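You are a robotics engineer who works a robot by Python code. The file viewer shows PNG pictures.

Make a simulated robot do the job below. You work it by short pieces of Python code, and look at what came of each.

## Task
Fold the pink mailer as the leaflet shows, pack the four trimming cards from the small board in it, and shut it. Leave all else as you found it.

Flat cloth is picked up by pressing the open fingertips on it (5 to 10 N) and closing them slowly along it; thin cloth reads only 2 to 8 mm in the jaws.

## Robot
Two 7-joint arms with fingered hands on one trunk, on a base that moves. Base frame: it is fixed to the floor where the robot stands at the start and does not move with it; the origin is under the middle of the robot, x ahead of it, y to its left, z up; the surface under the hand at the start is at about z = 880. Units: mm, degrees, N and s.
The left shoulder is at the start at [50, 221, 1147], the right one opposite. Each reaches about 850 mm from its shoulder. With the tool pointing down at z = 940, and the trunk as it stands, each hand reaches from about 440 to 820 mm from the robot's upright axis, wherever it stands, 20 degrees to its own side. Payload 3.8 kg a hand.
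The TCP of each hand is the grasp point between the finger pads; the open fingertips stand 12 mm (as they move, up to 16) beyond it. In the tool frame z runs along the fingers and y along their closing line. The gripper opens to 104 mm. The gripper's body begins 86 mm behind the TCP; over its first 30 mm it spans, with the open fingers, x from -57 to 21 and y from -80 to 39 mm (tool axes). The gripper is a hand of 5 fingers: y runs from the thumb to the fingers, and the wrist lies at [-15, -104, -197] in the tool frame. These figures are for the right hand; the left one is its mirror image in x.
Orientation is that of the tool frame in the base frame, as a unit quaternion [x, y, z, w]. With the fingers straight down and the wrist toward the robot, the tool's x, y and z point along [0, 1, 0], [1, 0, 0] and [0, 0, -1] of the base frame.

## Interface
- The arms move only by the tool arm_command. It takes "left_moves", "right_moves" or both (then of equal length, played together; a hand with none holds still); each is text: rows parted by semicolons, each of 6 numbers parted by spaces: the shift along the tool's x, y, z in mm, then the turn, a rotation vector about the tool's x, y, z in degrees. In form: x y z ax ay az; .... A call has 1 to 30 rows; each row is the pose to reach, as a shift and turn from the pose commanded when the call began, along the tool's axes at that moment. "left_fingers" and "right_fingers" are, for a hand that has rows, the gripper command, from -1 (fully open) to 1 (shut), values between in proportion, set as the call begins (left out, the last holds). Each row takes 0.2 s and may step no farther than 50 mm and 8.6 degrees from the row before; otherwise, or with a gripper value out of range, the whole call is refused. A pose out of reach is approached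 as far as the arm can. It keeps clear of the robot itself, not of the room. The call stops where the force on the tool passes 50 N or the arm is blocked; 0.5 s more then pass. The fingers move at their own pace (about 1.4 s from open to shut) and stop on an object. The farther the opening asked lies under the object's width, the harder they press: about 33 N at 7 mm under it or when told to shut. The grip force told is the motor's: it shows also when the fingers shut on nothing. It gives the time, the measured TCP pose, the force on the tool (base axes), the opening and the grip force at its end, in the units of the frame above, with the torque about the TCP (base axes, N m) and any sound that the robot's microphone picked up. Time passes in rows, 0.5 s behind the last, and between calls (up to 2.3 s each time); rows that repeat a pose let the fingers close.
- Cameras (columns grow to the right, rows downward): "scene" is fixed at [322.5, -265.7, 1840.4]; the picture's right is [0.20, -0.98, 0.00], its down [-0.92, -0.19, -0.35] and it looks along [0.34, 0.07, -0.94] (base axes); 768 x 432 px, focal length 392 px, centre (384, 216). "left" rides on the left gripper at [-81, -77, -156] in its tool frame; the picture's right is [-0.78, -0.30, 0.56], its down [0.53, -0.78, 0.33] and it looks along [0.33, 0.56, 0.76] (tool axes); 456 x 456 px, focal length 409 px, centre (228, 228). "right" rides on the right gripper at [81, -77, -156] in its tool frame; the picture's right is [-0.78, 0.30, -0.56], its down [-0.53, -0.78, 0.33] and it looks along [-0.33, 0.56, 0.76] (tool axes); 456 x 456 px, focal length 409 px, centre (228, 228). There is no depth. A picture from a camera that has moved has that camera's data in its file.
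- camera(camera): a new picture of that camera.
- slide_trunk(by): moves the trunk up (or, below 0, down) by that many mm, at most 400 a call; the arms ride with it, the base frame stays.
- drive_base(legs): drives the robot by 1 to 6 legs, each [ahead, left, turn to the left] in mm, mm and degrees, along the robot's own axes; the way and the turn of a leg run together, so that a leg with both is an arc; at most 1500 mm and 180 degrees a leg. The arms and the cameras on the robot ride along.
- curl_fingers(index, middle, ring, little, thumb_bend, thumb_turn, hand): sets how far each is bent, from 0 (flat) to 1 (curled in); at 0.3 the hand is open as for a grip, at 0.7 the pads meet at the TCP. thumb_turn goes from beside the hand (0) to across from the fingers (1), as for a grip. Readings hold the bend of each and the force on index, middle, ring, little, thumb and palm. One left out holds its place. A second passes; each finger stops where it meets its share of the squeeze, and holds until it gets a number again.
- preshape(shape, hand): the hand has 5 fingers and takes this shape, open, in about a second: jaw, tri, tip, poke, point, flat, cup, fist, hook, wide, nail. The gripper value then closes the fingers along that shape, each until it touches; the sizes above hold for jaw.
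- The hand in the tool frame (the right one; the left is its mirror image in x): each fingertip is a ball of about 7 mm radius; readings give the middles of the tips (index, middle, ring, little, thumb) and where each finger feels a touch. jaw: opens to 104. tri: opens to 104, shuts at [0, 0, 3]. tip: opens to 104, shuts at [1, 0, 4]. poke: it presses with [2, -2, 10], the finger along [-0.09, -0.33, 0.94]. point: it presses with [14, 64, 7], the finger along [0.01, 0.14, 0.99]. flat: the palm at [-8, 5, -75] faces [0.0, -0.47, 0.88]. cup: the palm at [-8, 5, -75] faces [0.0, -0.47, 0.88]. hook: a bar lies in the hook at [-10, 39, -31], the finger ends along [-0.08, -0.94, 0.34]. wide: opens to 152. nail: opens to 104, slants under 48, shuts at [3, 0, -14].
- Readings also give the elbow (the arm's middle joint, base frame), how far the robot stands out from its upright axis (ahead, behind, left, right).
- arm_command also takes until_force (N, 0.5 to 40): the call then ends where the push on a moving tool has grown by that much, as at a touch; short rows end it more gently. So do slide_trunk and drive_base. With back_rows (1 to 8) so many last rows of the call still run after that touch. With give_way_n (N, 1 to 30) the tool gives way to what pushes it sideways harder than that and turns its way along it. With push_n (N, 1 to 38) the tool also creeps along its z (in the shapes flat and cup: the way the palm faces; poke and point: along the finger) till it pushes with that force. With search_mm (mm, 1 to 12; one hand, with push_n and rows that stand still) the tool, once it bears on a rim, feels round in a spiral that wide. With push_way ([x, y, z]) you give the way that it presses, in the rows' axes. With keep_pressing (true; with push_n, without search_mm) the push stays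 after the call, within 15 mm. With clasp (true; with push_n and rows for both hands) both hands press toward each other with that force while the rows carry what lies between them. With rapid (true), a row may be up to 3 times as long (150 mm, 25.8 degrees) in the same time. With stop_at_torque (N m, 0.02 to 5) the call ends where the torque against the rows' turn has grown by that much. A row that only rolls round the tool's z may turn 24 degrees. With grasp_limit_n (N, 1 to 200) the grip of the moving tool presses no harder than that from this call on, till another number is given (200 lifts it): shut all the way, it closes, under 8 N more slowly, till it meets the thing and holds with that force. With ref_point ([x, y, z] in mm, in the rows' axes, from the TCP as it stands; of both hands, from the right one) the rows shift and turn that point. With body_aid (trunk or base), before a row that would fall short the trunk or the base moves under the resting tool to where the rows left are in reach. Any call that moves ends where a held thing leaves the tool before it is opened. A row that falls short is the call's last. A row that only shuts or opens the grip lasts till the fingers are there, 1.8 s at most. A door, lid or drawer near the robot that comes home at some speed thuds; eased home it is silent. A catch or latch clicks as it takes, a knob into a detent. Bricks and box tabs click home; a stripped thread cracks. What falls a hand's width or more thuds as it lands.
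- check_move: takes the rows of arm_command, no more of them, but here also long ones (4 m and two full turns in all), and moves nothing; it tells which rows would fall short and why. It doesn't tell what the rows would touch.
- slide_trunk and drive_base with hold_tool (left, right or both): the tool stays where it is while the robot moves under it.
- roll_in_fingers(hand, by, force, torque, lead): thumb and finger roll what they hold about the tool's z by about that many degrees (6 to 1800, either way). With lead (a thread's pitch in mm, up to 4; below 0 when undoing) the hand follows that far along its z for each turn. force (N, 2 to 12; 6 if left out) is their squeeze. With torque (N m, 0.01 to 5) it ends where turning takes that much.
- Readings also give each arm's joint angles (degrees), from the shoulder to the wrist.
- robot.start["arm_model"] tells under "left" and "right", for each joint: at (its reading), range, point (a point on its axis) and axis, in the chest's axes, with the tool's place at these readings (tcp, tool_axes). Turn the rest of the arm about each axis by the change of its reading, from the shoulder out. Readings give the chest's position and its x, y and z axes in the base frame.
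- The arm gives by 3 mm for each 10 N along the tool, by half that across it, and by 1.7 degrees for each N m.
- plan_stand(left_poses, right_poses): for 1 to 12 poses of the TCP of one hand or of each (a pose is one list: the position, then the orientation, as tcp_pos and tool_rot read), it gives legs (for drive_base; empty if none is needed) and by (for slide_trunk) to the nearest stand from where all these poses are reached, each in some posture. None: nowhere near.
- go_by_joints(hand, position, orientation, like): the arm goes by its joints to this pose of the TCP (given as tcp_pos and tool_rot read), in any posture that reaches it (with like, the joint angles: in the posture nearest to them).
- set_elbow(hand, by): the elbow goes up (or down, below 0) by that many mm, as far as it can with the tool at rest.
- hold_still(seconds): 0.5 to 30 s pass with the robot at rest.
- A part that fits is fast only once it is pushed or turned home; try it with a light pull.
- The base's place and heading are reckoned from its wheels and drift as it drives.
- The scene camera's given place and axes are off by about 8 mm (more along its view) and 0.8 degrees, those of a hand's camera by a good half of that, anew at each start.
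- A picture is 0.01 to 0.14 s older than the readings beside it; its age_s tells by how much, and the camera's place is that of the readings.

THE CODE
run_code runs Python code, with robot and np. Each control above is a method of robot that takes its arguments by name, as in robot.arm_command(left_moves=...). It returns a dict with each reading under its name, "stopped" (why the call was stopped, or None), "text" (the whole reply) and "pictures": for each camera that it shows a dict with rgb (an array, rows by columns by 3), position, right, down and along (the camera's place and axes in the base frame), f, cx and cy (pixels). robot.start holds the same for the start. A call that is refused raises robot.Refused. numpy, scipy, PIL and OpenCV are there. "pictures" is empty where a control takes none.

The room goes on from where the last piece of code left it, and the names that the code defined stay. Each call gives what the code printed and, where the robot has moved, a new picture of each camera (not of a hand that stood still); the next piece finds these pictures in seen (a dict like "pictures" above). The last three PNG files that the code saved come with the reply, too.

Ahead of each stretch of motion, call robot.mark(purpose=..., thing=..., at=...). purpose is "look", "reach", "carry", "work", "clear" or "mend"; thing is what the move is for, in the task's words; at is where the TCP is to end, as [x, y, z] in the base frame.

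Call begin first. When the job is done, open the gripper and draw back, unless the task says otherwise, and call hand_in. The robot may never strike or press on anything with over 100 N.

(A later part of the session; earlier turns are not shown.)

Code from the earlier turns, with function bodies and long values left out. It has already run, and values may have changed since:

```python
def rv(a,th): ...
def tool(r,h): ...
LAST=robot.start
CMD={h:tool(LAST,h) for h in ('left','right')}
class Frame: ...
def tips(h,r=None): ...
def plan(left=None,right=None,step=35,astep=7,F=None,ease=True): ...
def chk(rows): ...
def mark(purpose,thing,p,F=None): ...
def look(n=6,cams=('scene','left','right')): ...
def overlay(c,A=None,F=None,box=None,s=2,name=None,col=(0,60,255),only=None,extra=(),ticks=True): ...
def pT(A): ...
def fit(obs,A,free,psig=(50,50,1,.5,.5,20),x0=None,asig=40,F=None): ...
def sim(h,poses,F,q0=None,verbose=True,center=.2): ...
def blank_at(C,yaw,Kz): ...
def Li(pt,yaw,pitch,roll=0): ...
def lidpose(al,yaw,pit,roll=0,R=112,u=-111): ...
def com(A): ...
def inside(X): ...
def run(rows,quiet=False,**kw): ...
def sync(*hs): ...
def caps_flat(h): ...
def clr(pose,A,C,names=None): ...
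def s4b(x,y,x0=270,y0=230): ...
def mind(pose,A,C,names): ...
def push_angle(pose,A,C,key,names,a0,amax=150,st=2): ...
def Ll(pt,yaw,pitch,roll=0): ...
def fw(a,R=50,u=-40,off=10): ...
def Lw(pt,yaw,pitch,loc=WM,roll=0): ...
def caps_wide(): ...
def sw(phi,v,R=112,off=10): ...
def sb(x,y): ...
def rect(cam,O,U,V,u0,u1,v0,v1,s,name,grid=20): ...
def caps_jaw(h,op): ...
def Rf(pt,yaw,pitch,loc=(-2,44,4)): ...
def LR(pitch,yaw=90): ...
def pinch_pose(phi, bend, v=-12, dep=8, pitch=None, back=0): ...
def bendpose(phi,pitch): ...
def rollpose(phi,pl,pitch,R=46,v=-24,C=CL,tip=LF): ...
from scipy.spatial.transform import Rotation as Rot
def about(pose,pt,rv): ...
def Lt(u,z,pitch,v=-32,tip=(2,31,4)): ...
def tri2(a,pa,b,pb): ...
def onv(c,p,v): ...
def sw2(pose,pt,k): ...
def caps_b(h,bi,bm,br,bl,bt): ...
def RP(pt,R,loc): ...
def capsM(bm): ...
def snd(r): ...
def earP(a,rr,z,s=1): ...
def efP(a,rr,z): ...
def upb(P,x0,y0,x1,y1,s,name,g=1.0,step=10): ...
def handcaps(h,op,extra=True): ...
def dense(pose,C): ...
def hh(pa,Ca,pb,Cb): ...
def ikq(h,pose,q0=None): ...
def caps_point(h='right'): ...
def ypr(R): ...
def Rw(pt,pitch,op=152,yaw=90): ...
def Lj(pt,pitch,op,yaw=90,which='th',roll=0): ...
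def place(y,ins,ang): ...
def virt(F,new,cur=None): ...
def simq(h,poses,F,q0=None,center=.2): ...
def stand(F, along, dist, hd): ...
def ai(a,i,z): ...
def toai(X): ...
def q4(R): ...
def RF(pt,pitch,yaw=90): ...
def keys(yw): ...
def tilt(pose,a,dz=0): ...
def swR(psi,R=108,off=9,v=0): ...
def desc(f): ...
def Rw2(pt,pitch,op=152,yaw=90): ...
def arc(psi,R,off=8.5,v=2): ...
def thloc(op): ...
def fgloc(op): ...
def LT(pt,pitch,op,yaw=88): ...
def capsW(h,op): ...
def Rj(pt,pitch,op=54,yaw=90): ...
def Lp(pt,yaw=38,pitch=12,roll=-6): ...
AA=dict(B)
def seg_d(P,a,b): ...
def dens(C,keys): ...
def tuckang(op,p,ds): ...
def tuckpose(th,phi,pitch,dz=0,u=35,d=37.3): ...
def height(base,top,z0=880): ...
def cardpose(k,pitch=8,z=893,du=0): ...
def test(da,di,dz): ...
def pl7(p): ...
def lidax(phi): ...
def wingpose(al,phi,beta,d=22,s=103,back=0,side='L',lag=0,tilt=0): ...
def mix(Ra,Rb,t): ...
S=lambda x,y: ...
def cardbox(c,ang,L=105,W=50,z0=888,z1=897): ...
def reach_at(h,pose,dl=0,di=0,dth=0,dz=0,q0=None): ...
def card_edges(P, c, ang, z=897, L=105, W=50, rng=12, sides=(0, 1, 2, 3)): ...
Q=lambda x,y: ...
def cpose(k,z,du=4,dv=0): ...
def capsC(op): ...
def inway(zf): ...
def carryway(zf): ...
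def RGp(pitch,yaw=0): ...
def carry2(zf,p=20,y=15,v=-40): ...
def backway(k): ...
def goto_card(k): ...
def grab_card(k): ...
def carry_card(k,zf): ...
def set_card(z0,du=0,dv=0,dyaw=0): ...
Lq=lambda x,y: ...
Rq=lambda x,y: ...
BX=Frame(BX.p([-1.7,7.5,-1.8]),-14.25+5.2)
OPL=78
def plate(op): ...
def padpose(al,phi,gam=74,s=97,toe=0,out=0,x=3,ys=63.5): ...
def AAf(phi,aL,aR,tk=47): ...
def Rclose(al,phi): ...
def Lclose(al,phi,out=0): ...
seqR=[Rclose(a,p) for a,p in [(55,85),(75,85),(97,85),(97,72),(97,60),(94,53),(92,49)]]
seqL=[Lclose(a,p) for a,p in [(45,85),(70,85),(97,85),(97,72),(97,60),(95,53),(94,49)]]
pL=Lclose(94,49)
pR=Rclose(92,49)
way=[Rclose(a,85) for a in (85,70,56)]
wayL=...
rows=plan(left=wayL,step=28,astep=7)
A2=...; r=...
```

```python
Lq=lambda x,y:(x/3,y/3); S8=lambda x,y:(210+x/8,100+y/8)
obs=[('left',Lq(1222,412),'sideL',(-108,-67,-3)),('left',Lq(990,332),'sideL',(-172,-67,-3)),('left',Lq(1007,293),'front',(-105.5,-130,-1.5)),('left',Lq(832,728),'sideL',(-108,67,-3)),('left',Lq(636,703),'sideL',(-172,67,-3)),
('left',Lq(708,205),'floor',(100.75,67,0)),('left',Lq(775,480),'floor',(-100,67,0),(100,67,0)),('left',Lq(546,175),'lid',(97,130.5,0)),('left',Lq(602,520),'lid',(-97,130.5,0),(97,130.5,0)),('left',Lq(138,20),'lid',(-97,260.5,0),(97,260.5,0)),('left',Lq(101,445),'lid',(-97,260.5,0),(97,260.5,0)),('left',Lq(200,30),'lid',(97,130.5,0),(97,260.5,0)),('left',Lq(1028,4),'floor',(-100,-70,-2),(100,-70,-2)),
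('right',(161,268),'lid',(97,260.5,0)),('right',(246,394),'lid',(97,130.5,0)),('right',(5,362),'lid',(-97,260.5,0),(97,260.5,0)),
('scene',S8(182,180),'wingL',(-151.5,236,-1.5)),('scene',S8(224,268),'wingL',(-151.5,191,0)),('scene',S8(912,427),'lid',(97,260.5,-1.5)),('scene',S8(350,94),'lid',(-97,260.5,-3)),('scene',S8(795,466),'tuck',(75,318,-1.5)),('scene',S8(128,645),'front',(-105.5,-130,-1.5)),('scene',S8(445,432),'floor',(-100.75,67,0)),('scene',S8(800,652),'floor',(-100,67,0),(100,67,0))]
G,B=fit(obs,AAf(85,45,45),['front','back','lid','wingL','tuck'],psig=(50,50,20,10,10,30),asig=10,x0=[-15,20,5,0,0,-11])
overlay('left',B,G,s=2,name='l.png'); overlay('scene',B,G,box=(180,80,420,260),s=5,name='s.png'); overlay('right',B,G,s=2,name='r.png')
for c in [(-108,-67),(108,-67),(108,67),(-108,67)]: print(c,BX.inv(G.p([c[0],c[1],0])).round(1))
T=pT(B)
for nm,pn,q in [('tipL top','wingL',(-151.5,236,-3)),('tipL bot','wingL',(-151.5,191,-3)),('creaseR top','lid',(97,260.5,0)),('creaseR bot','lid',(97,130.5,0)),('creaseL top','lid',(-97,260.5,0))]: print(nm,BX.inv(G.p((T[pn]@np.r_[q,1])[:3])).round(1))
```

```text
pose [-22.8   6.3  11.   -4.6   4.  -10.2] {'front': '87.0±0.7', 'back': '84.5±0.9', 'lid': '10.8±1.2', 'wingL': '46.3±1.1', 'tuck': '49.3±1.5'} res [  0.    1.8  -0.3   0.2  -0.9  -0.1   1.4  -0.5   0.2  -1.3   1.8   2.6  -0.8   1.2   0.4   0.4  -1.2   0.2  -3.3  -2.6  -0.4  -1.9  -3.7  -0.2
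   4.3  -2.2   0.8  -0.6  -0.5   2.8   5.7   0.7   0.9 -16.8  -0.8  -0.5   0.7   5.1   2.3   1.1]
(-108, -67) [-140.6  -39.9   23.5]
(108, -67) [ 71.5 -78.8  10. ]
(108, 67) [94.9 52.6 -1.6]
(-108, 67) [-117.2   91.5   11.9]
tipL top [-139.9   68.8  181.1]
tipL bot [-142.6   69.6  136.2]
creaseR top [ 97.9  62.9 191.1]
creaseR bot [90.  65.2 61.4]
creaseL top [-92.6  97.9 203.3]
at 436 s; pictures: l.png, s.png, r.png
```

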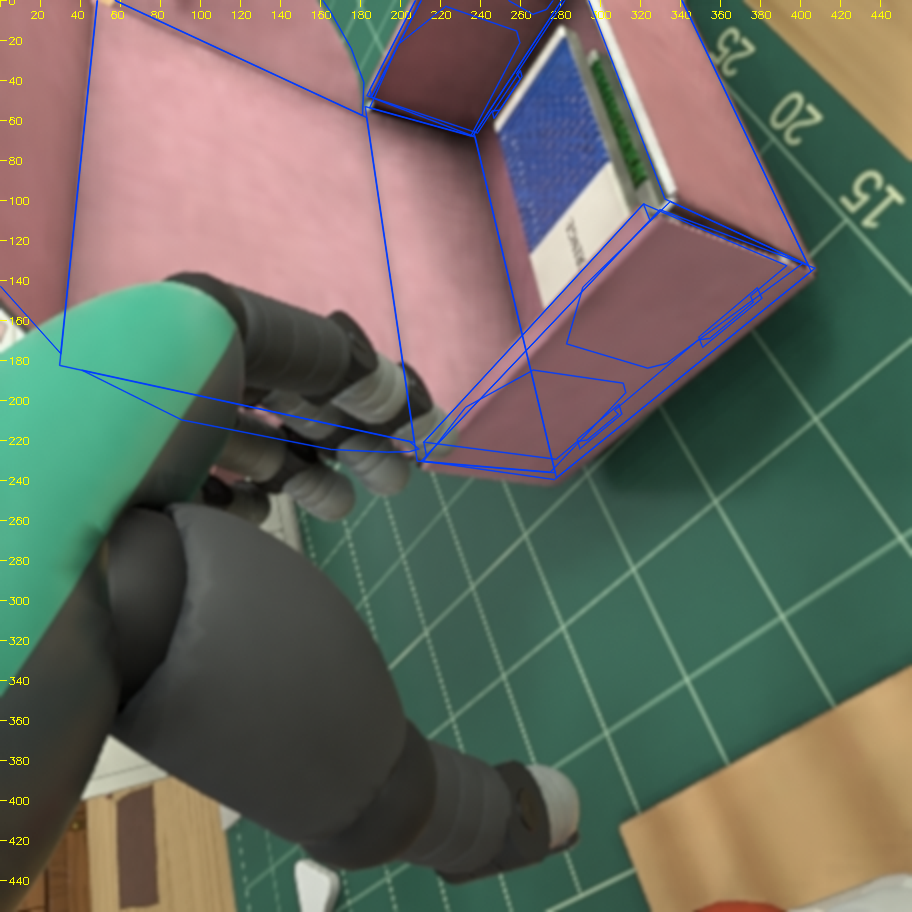

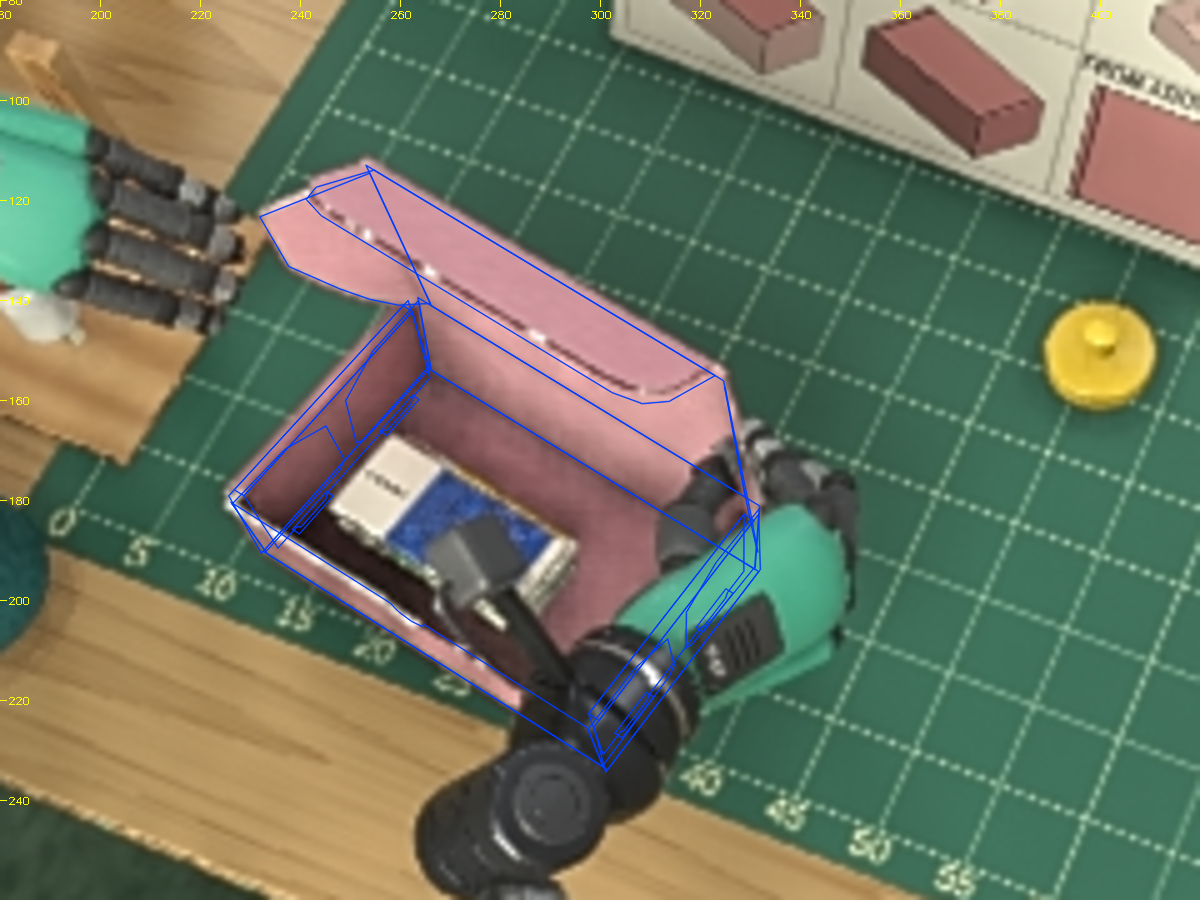

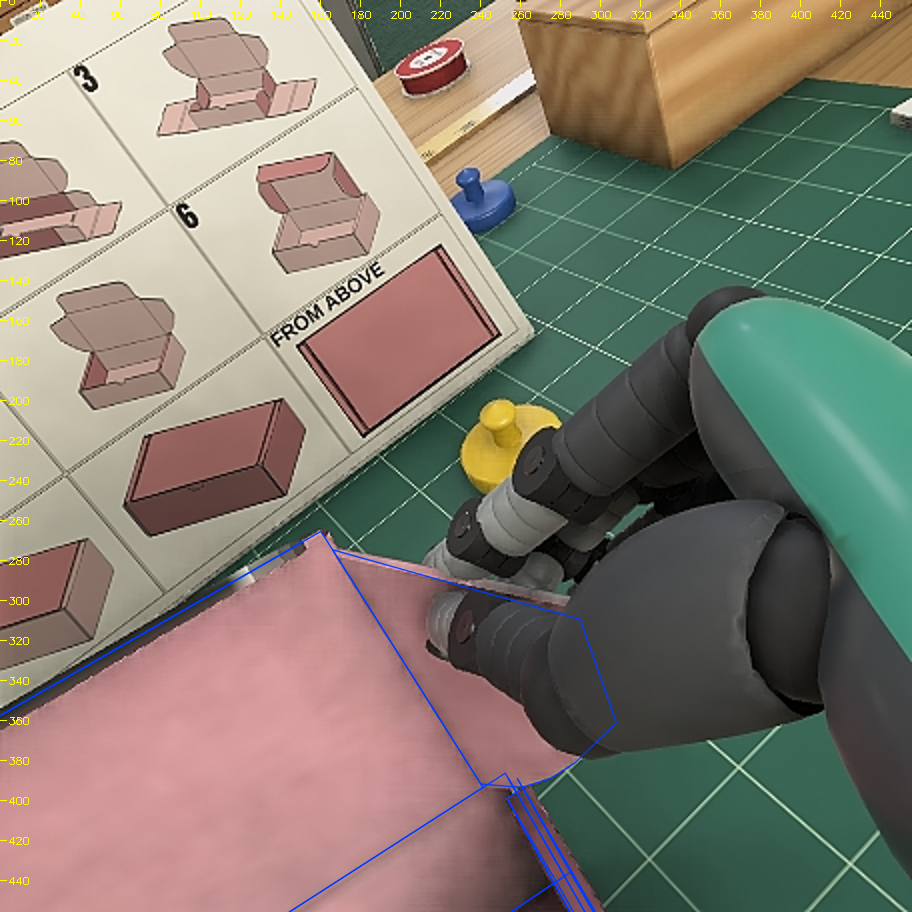

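```python
B['wingR']=45.5
def M4(p,R): M=np.eye(4); M[:3,:3]=R; M[:3,3]=p; return M
Gm=M4(G.O,G.R); Hm=M4(*tool(LAST,'right'))
Hw=np.linalg.inv(Gm@pT(B)['wingR'])@Hm
print(Hw.round(3))
Hn=np.linalg.inv(pT(AAf(85,45,56))['wingR'])@M4(*wingpose(56,85,36,d=23,s=100,side='R')); print(Hn.round(3))
print(np.degrees(Rot.from_matrix(Hw[:3,:3]@Hn[:3,:3].T).as_rotvec()))
tw=(np.c_[tips('right'),np.ones(5)]@np.linalg.inv(Gm@pT(B)['wingR']).T)[:,:3]; print(tw.round(1))
```

```text
[[ -0.56  -0.    -0.83 122.9 ]
 [  0.82   0.09  -0.56 235.99]
 [  0.08  -1.    -0.05  -2.85]
 [  0.     0.     0.     1.  ]]
[[ -0.59  -0.    -0.81 121.86]
 [  0.81  -0.    -0.59 232.6 ]
 [ -0.    -1.     0.    -2.16]
 [  0.     0.     0.     1.  ]]
[ 5.34  0.19 -1.72]
[[115.5 237.8  -6.6]
 [127.9 227.5 -10.2]
 [139.2 214.5  -9.6]
 [157.6 207.3  -8. ]
 [121.2 235.3   3.2]]
at 436 s; pictures: none, as the robot has not moved
```

```python
corner=G.p([108,67,0]); hd0=-9.05-10.2
F0=Frame([0,0,0],hd0); F0=Frame(corner-F0.p([108,67,0]),hd0); Cw=F0.p([97,65,0])
def Fpsi(psi):
    F=Frame([0,0,0],-9.05+psi); return Frame(Cw-F.p([97,65,0]),-9.05+psi)
BXold=BX; BX=Fpsi(0); print(BXold.inv(BX.O).round(1),toai(BX.O))
AA.update(front=86.5,back=85)
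PIN=np.array([121.,234.,-1.5])
def Rw_(al,phi,psi=0,over=2.5,piv=0,lag=0,dz=0):
    Rr=rv([1,0,0],np.radians(over))@rv([0,0,1],np.radians(piv))@rv([0,1,0],np.radians(lag))
    X=M4(PIN-Rr@PIN,Rr); F=Fpsi(psi)
    H=M4(F.O,F.R)@pT(AAf(phi,45,al))['wingR']@X@Hw
    p,R=BX.invp((H[:3,3],H[:3,:3])); return (p+[0,0,dz],R)
def Lw_(al,phi,psi=0,out=0): return BX.invp(Fpsi(psi).w(Lclose(al,phi,out)))
for kw in [dict(over=0),dict(over=0,piv=7),dict(over=0,lag=5)]:
    p=Rw_(97,60,**kw); print(kw,p[0].round(1),'z',p[1][:,2].round(2),'y',p[1][:,1].round(2))
p=Rclose(97,60); print(p[0].round(1),p[1][:,2].round(2),p[1][:,1].round(2))
print(BX.invp(CMD['right'])[0].round(1),Rw_(45.5,84.7,-10.2)[0].round(1),np.degrees(Rot.from_matrix(Rw_(45.5,84.7,-10.2)[1]@BX.invp(CMD['right'])[1].T).as_rotvec()).round(1))
print(BX.invp(CMD['left'])[0].round(1),Lw_(46,85,-10.2,8)[0].round(1))
ball=BX.inv(BXold.p([-298,30,112])); post=BX.inv(BXold.p([-301,116,150])); print(ball,post)
p=Lw_(46,85,-10.2,8); C=handcaps('left',OPL); D=np.array([a[1] for a in dense(p,C)]); rr=np.array([a[2] for a in dense(p,C)])
print('ball',(np.linalg.norm(D-ball,axis=1)-rr).min()-21,'post',(np.linalg.norm(D-post,axis=1)-rr).min()-15)
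```

```text
[-13.3 -12.4  -1.6] [ 87. 186.]
{'over': 0} [ 96.7  -2.8 141.6] z [ 0.15  0.99 -0.08] y [ 0.99 -0.15  0.02]
{'over': 0, 'piv': 7} [ 96.7  -2.7 141.9] z [ 0.14  0.97 -0.2 ] y [ 0.99 -0.14  0.03]
{'over': 0, 'lag': 5} [ 96.8  -2.7 141.6] z [ 0.08  0.99 -0.07] y [ 1.   -0.07  0.06]
[ 95.4   0.3 139. ] [ 0.1   0.98 -0.15] [ 0.99 -0.11 -0.06]
[126.   56.7 164.9] [113.5  43.1 166.8] [ 6.  -6.5  0. ]
[-198.8   46.7  137.9] [-209.3   88.   136.2]
[-284.69   42.43  113.62] [-287.69  128.43  151.62]
ball 36.60840296456125 post 23.503658092612987
at 436 s; pictures: none, as the robot has not moved
```

```python
tR=Rw_(45.5,84.7,-10.2); tL=Lw_(46,85,-10.2,10); cL=BX.invp(CMD['left']); cR=BX.invp(CMD['right'])
N=5; fs_=[.12,.35,.65,.88,1]
rows={'left':[],'right':[]}
for f in fs_:
    pl=cL[0]*(1-f)+tL[0]*f+np.array([-9,0,0])*np.sin(np.pi*min(1,f*1.0))**.7
    rows['left'].append(BX.w((pl,mix(cL[1],tL[1],f)))); rows['right'].append(BX.w((cR[0]*(1-f)+tR[0]*f,mix(cR[1],tR[1],f))))
    Fm=M4(corner,mix(G.R,F0.R,min(1,f*1.4)))@M4(-np.array([108,67,0.]),np.eye(3)); Hl=np.linalg.inv(Fm)@M4(*rows['left'][-1])
    print(f,mind((Hl[:3,3],Hl[:3,:3]),AAf(85,46,46),handcaps('left',OPL),['wingL'])[0])
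if chk(rows):
    mark('mend','pink mailer',tR[0])
    r=run(rows); snd(r)
    look(5); A2=AAf(84.7,46,45.5); Fq=Fpsi(-10.2)
    overlay('left',A2,Fq,s=2,name='l.png'); overlay('scene',A2,Fq,box=(180,80,420,260),s=5,name='s.png'); overlay('right',A2,Fq,s=2,name='r.png')
```

```text
0.12 10.0
0.35 11.0
0.65 11.0
0.88 10.0
1 9.0
5 rows: every row is in reach
t 437.9 stopped: None | chest z 1172.8 | robot [136.3, 332.0, -14.7]
   right_touch [[7.4, 1.2, 3.6], [-11.1, 0.9, 1.2], [-26.0, 0.4, -1.9], None, [-0.4, -1.9, 3.1]]
  left tcp(box) [-209.9   87.7  137.3] err [ 1.4 -0.7  1.1] 0.3 F(box) [-0.2 -0.2  0.3] T [-0.02  0.03  0.01] open 76.6 ff [0.1, 0.0, 0.0, 0.1, 0.0, 0.0]
     q [78, 28, -50, 71, 87, -78, -68] tips [[-166, 76, 132], [-162, 91, 137], [-160, 104, 145], [-155, 113, 166], [-256, 97, 134]]
  right tcp(box) [113.3  42.4 167.8] err [-0.2 -0.7  1. ] 0.2 F(box) [0.3 0.2 0. ] T [ 0.    0.05 -0.03] open 0.1 ff [22.3, 4.7, 3.1, 0.0, 30.0, 0.1]
     q [49, 64, -46, 120, 9, -57, 129] tips [[112, 50, 171], [121, 43, 159], [129, 35, 146], [139, 20, 138], [106, 40, 165]]
at 438 s; pictures: scene, right, left, l.png, s.png, r.png
```

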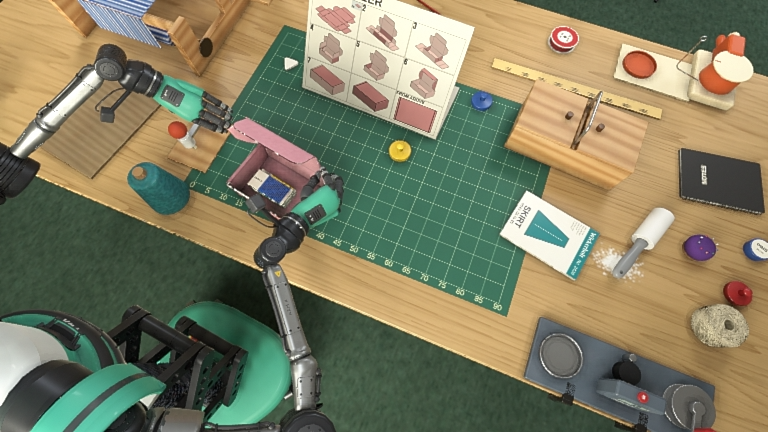

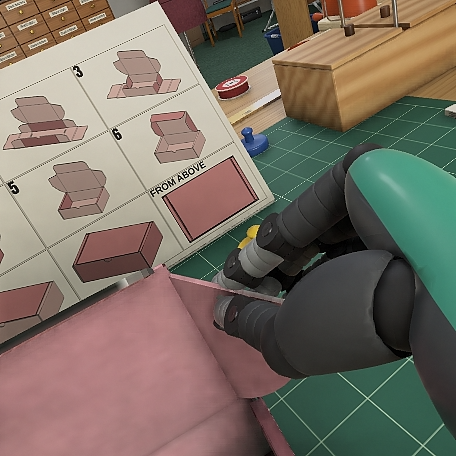

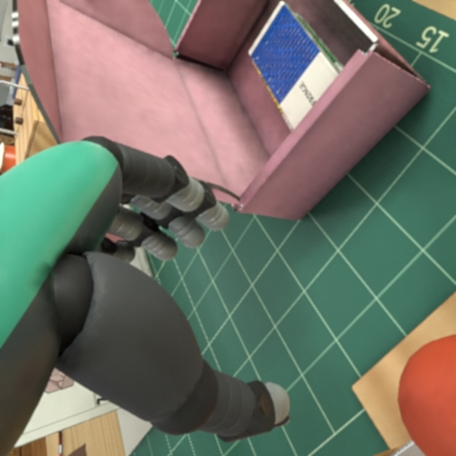

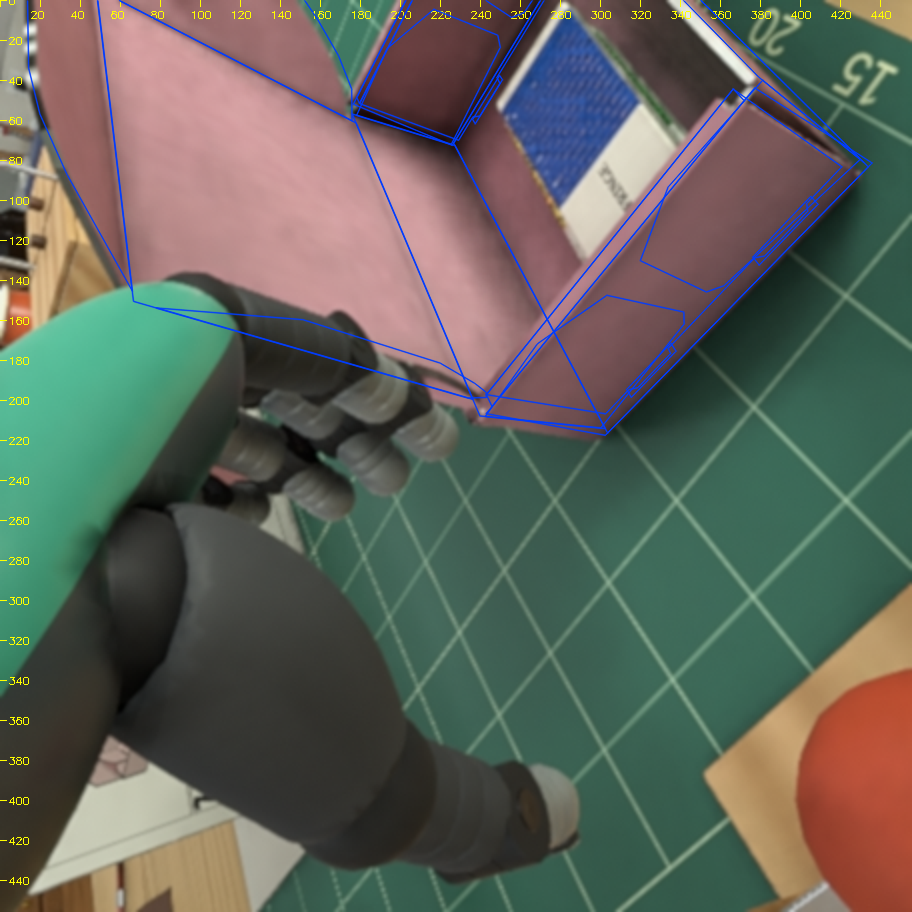

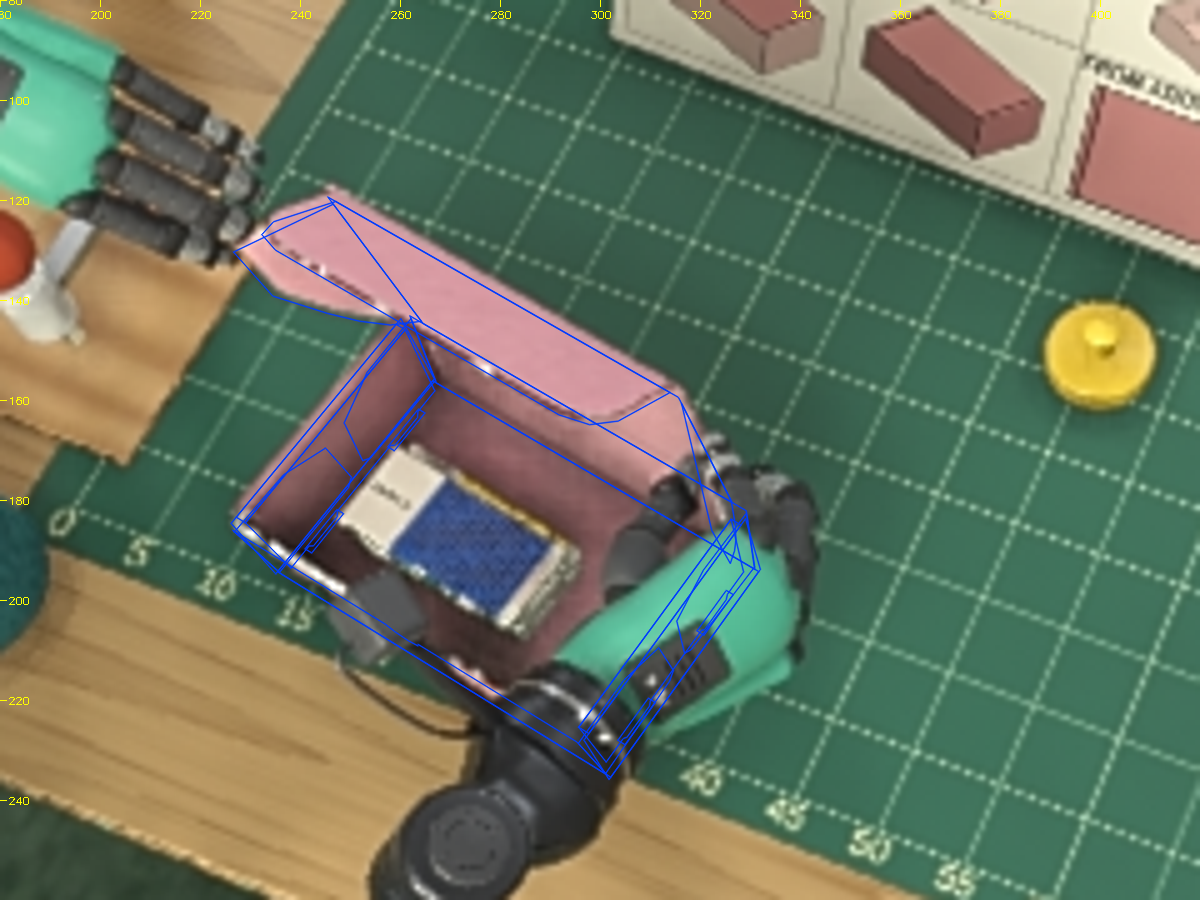

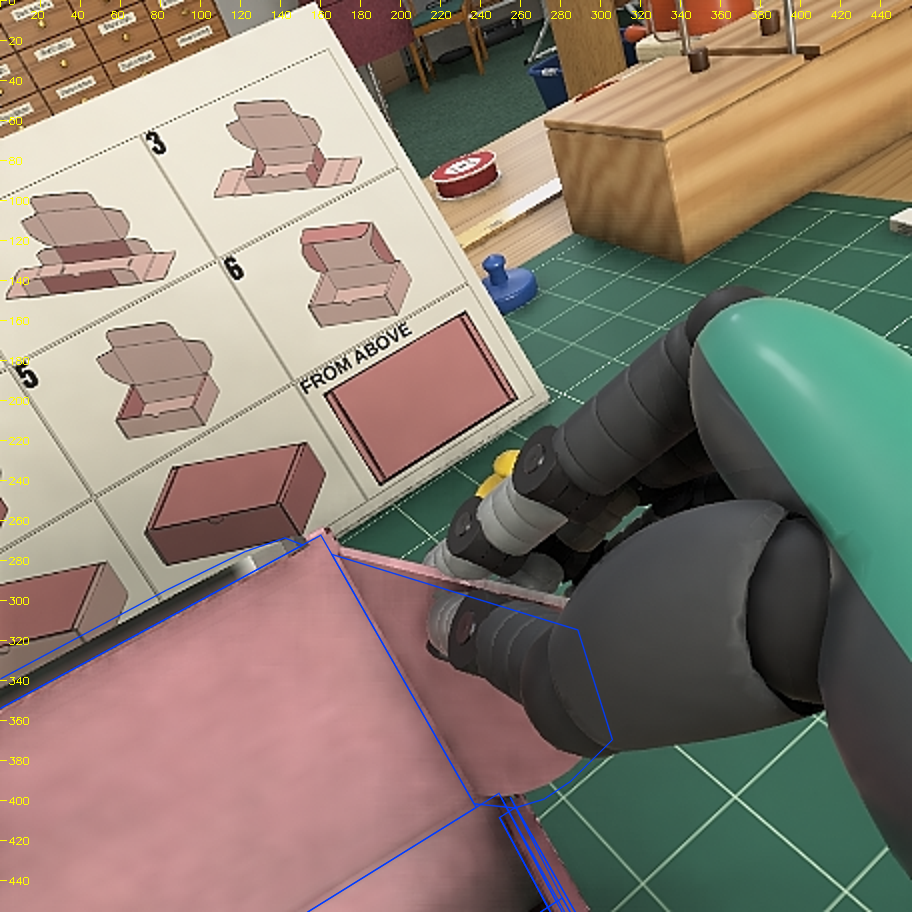

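```python
keys_=[(46,-10.2,5),(46,-10.2,0),(50,-10.2,0),(56,-10,0),(63,-9,0),(70,-7.5,0),(77,-5.5,0),(84,-3.5,0),(90,-1.8,0),(95,-.5,0),(97,0,0)]
rows={'left':[BX.w(Lw_(a,85,ps,o)) for a,ps,o in keys_],'right':[BX.w(Rw_(a-.5,85,ps)) for a,ps,o in keys_]}
if chk(rows):
    mark('work','lid wings of the pink mailer',Rw_(97,85)[0])
    r=run(rows); snd(r)
    look(5); A2=AAf(85,97,96.5)
    overlay('left',A2,s=2,name='l.png'); overlay('scene',A2,box=(180,80,420,260),s=5,name='s.png'); overlay('right',A2,s=2,name='r.png')
```

```text
11 rows: every row is in reach
t 440.6 stopped: None | chest z 1173.4 | robot [136.3, 332.0, -14.7]
   left_touch [None, [11.8, 66.8, -26.4], None, None, None]
   right_touch [[5.9, 0.6, 3.8], [-11.4, 0.2, 0.8], [-26.6, 1.2, -0.2], None, [0.7, -2.8, 3.9]]
  left tcp(box) [-155.5    7.8  131.9] err [ 1.3 -1.9 -2.2] 0.2 F(box) [-0.9  0.1  0.2] T [ 0.01 -0.06  0.  ] open 76.5 ff [0.0, 1.3, 0.1, 0.1, 0.0, 0.0]
     q [73, 33, -55, 99, 70, -71, -29] tips [[-110, 9, 127], [-111, 24, 134], [-113, 37, 141], [-111, 47, 161], [-203, 4, 128]]
  right tcp(box) [ 96.2  38.  166. ] err [-0.6  0.7 -0.1] 0.2 F(box) [ 1.5  0.5 -0.7] T [0.02 0.01 0.07] open 0.1 ff [22.1, 4.9, 3.8, 0.0, 29.9, 0.0]
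     q [57, 33, -54, 109, -15, -109, 140] tips [[101, 45, 169], [102, 33, 157], [102, 23, 143], [99, 6, 135], [89, 41, 164]]
at 441 s; pictures: scene, right, left, l.png, s.png, r.png
```

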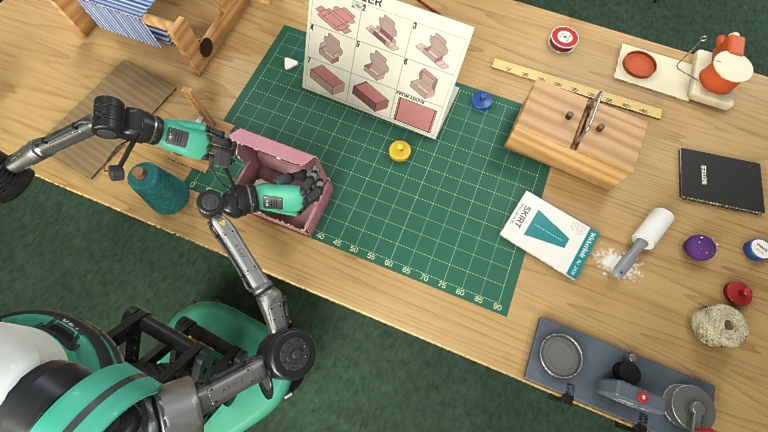

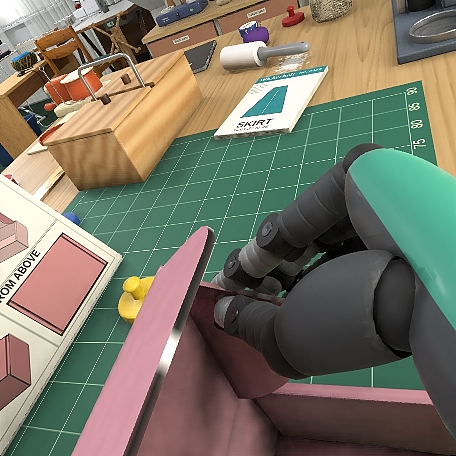

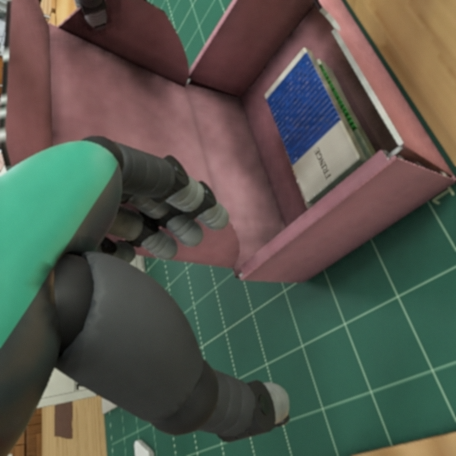

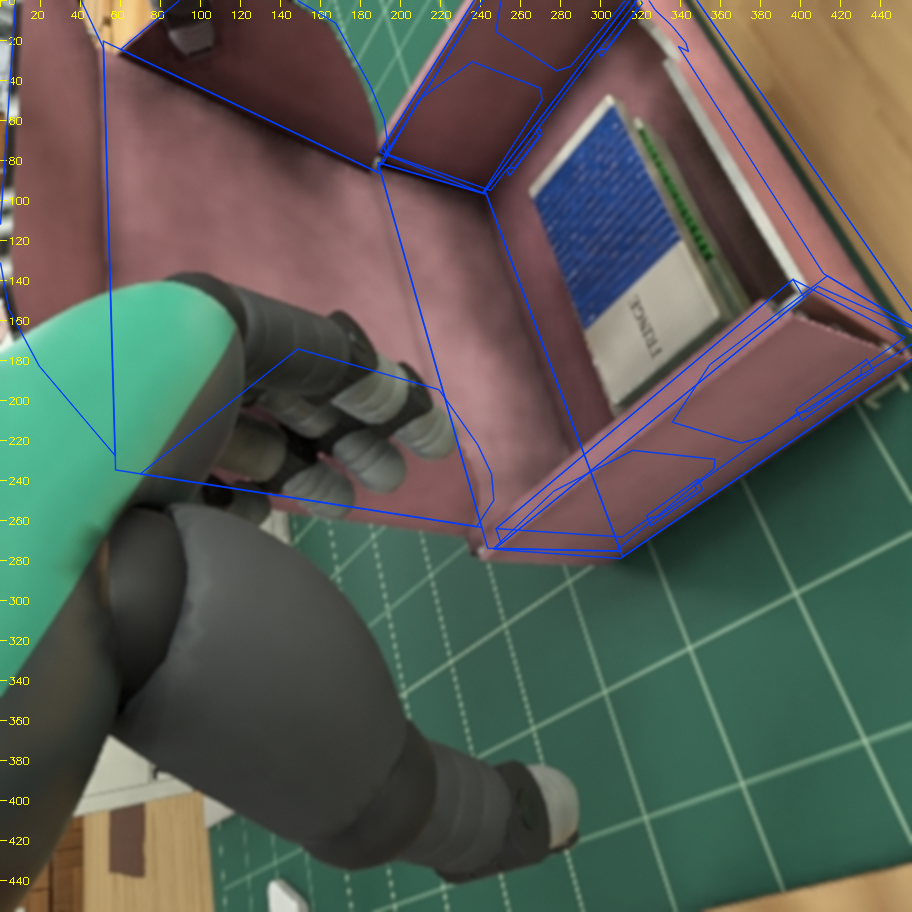

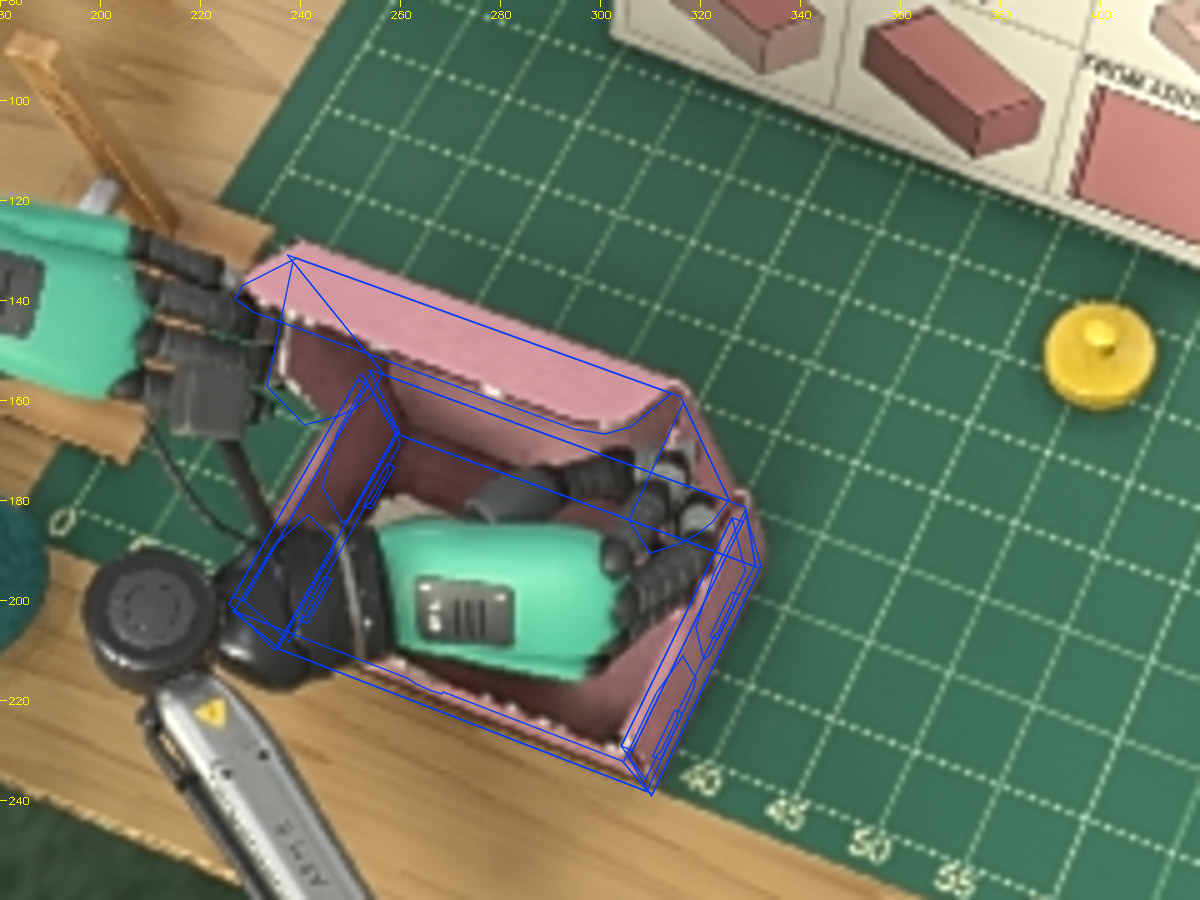

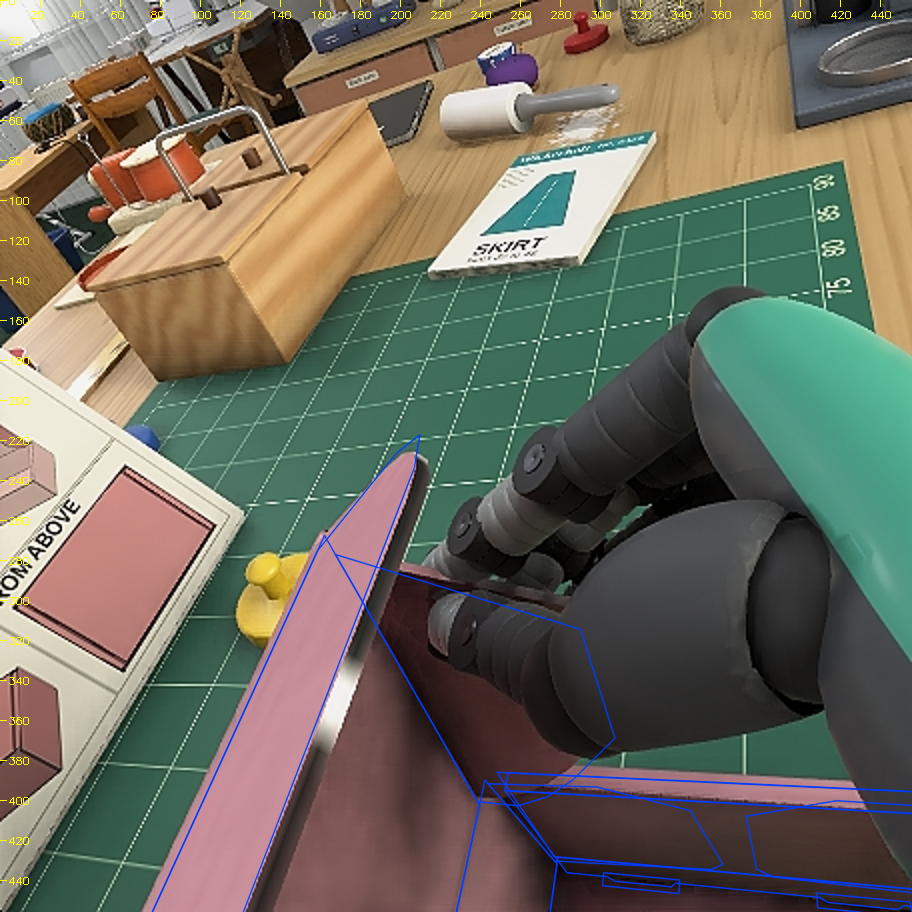

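```python
look(8)
overlay('left',None,box=(0,0,456,310),s=3,name='l.png'); overlay('scene',None,box=(210,110,360,250),s=8,name='s.png')
```

```text
at 441 s; pictures: l.png, s.png
```

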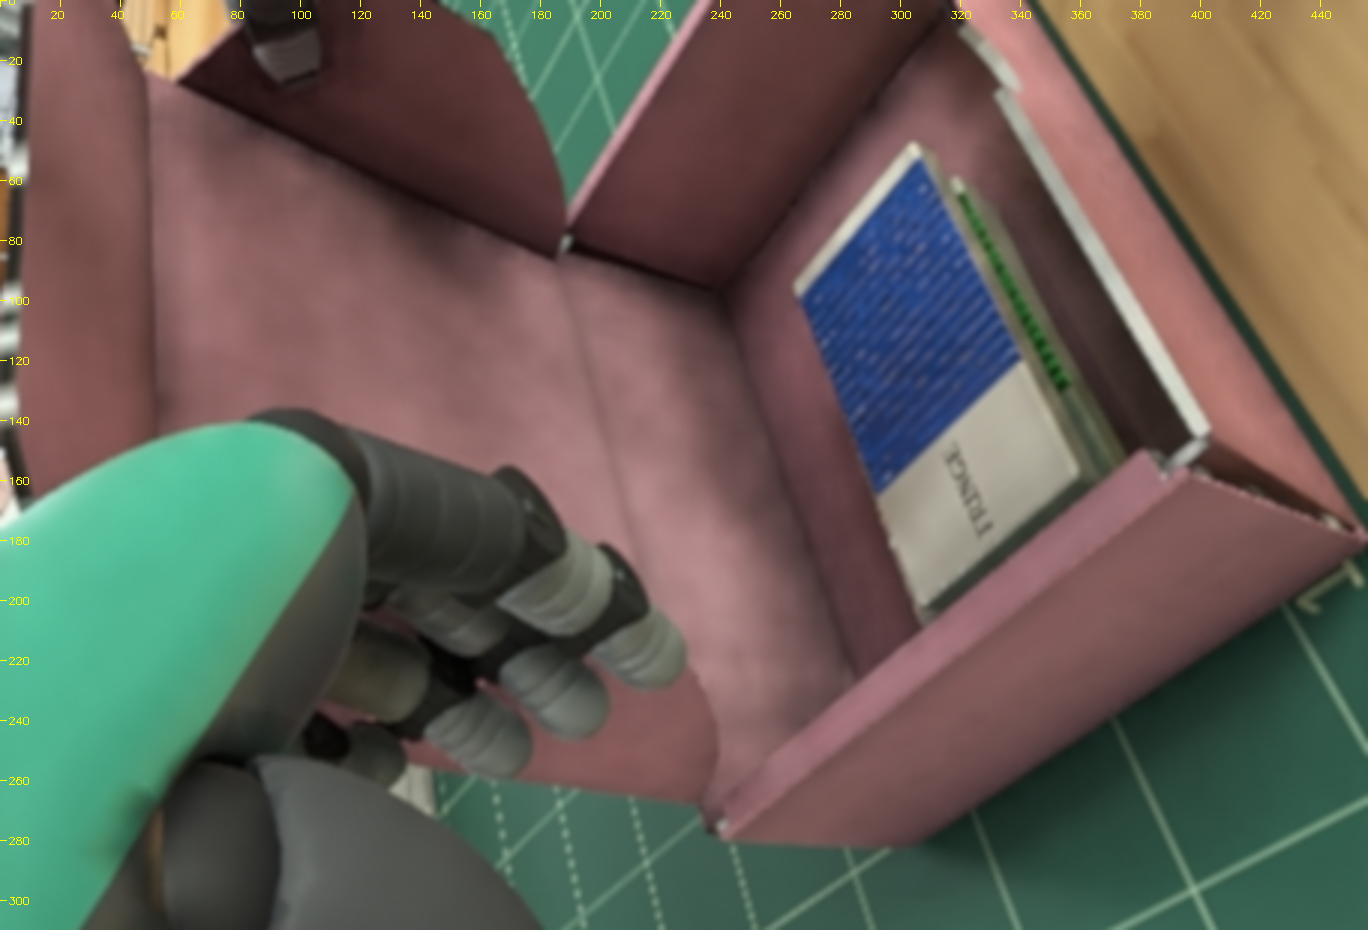

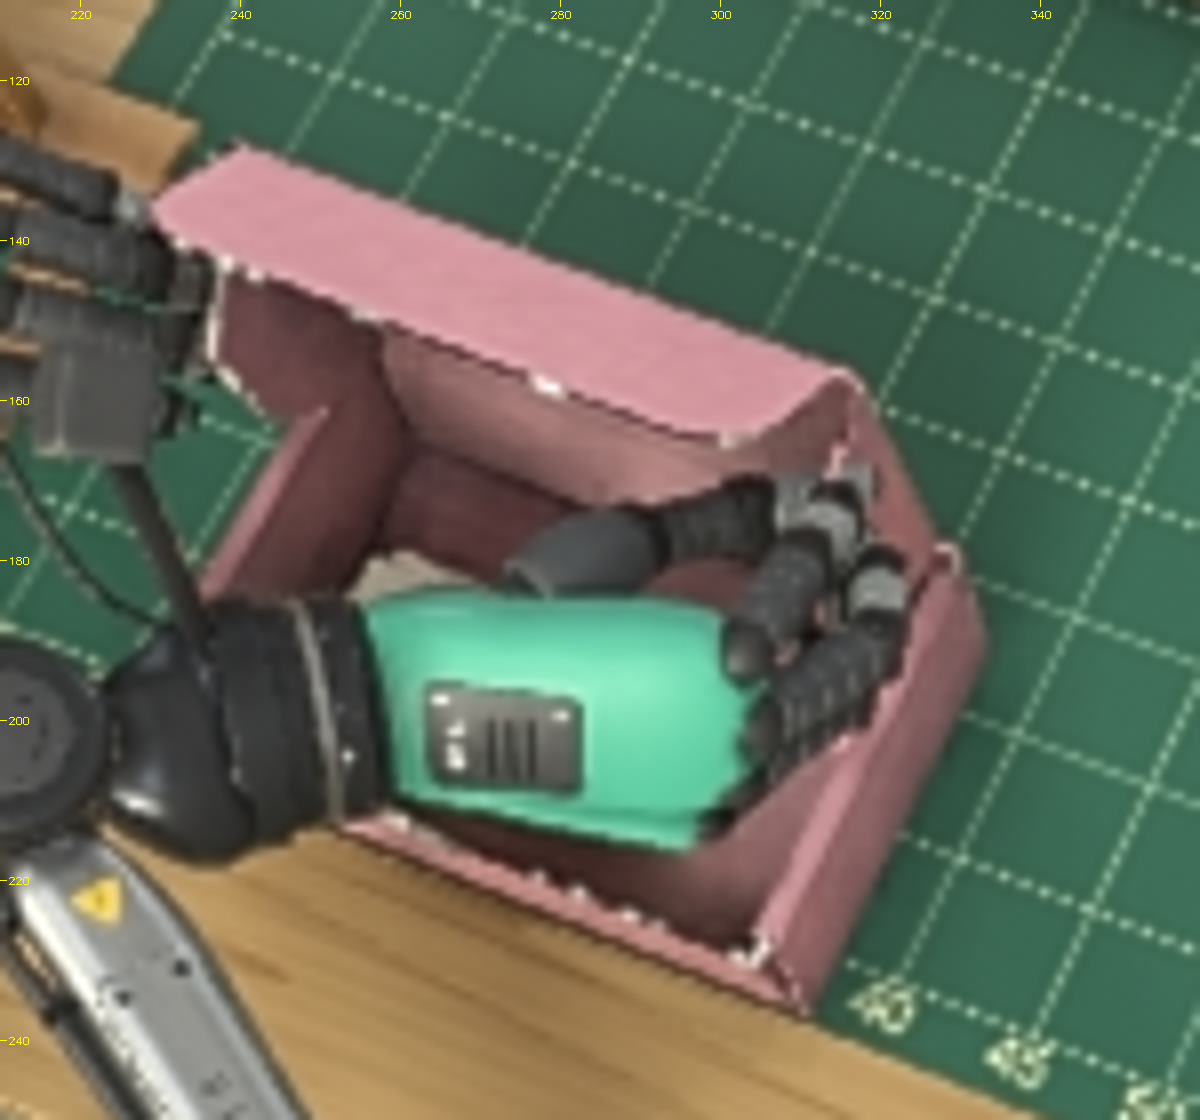

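```python
S8=lambda x,y:(210+x/8,110+y/8)
obs=[('left',Lq(1366,540),'sideL',(-108,-67,-3)),('left',Lq(1186,480),'sideL',(-172,-67,-3)),('left',Lq(1201,432),'front',(-105.5,-130,-1.5)),('left',Lq(912,848),'sideL',(-108,67,-3)),('left',Lq(724,838),'sideL',(-172,67,-3)),
('left',Lq(724,290),'floor',(100.75,67,0)),('left',Lq(850,670),'floor',(-100,67,0),(100,67,0)),('left',Lq(556,261),'lid',(97,130.5,0)),('left',Lq(632,540),'lid',(-97,130.5,0),(97,130.5,0)),('left',Lq(149,72),'lid',(97,260.5,0)),('left',Lq(157,420),'lid',(-97,260.5,0),(97,260.5,0)),('left',Lq(178,82),'wingR',(97,254,0)),('left',Lq(235,32),'wingR',(97,254,0),(151.5,236,0)),('left',Lq(1036,4),'floor',(-100,-70,-2),(100,-70,-2)),('left',Lq(495,40),'wingR',(135,163,0),(124,148,0)),
('left',Lq(702,803),'wingL',(-97,133,-1.5)),('left',Lq(450,774),'wingL',(-97,133,-1.5),(-97,254,-1.5)),
('scene',S8(213,358),'wingL',(-151.5,236,-1.5)),('scene',S8(276,420),'wingL',(-151.5,191,-1.5)),('scene',S8(850,372),'lid',(97,260.5,-3)),('scene',S8(240,146),'lid',(-97,260.5,-3)),('scene',S8(728,440),'tuck',(75,318,-1.5)),('scene',S8(750,960),'front',(105.5,-130,-1.5)),('scene',S8(808,1016),'sideR',(108,-67,-3)),('scene',S8(987,650),'sideR',(108,67,-3))]
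G,B=fit(obs,AAf(85,97,97),['front','back','lid','wingL','wingR','tuck'],psig=(50,50,20,10,10,30),asig=15)
overlay('left',B,G,s=2,name='l.png'); overlay('scene',B,G,box=(180,80,420,260),s=5,name='s.png'); overlay('right',B,G,s=2,name='r.png')
for c in [(-108,-67),(108,-67),(108,67),(-108,67)]: print(c,BX.inv(G.p([c[0],c[1],0])).round(1))
T=pT(B); Gm=M4(G.O,G.R)
pL_,RL_=tool(LAST,'left'); tp=pL_+RL_@np.array([11.8,66.8,-26.4]); print('L touch on wing',(np.linalg.inv(Gm@T['wingL'])@np.r_[tp,1])[:3].round(1))
print((np.c_[tips('right'),np.ones(5)]@np.linalg.inv(Gm@T['wingR']).T)[:,:3].round(1))
```

```text
pose [ 1.   4.9  2.4 -1.1 -0.5 -1. ] {'front': '85.8±0.7', 'back': '84.7±0.9', 'lid': '11.9±1.3', 'wingL': '103.2±1.0', 'wingR': '101.6±3.5', 'tuck': '50.7±1.3'} res [  1.5   1.9  -1.8   0.   -0.5   0.1   1.5   0.5   0.8   1.   -0.6   3.2  -0.8   0.8   1.7   0.   -1.4  -0.5   0.8  -2.2   0.1  -0.7  -0.9   0.6
  -1.5   0.4  -1.2   0.3   1.   -0.7   0.9   3.1   0.   -0.6  -1.9 -15.1  -0.2   1.3   1.9   2.    1.3   1.9   4.4]
(-108, -67) [-108.1  -60.3    2.8]
(108, -67) [107.9 -63.9   4.6]
(108, 67) [110.1  70.1   2. ]
(-108, 67) [-105.9   73.7    0.3]
L touch on wing [-152.   234.2   -5.1]
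[[118.2 236.7  -7.7]
 [130.2 226.1 -11.5]
 [141.7 213.7 -14.1]
 [160.1 206.7 -14.7]
 [125.4 232.7   2.8]]
at 441 s; pictures: l.png, s.png, r.png
```

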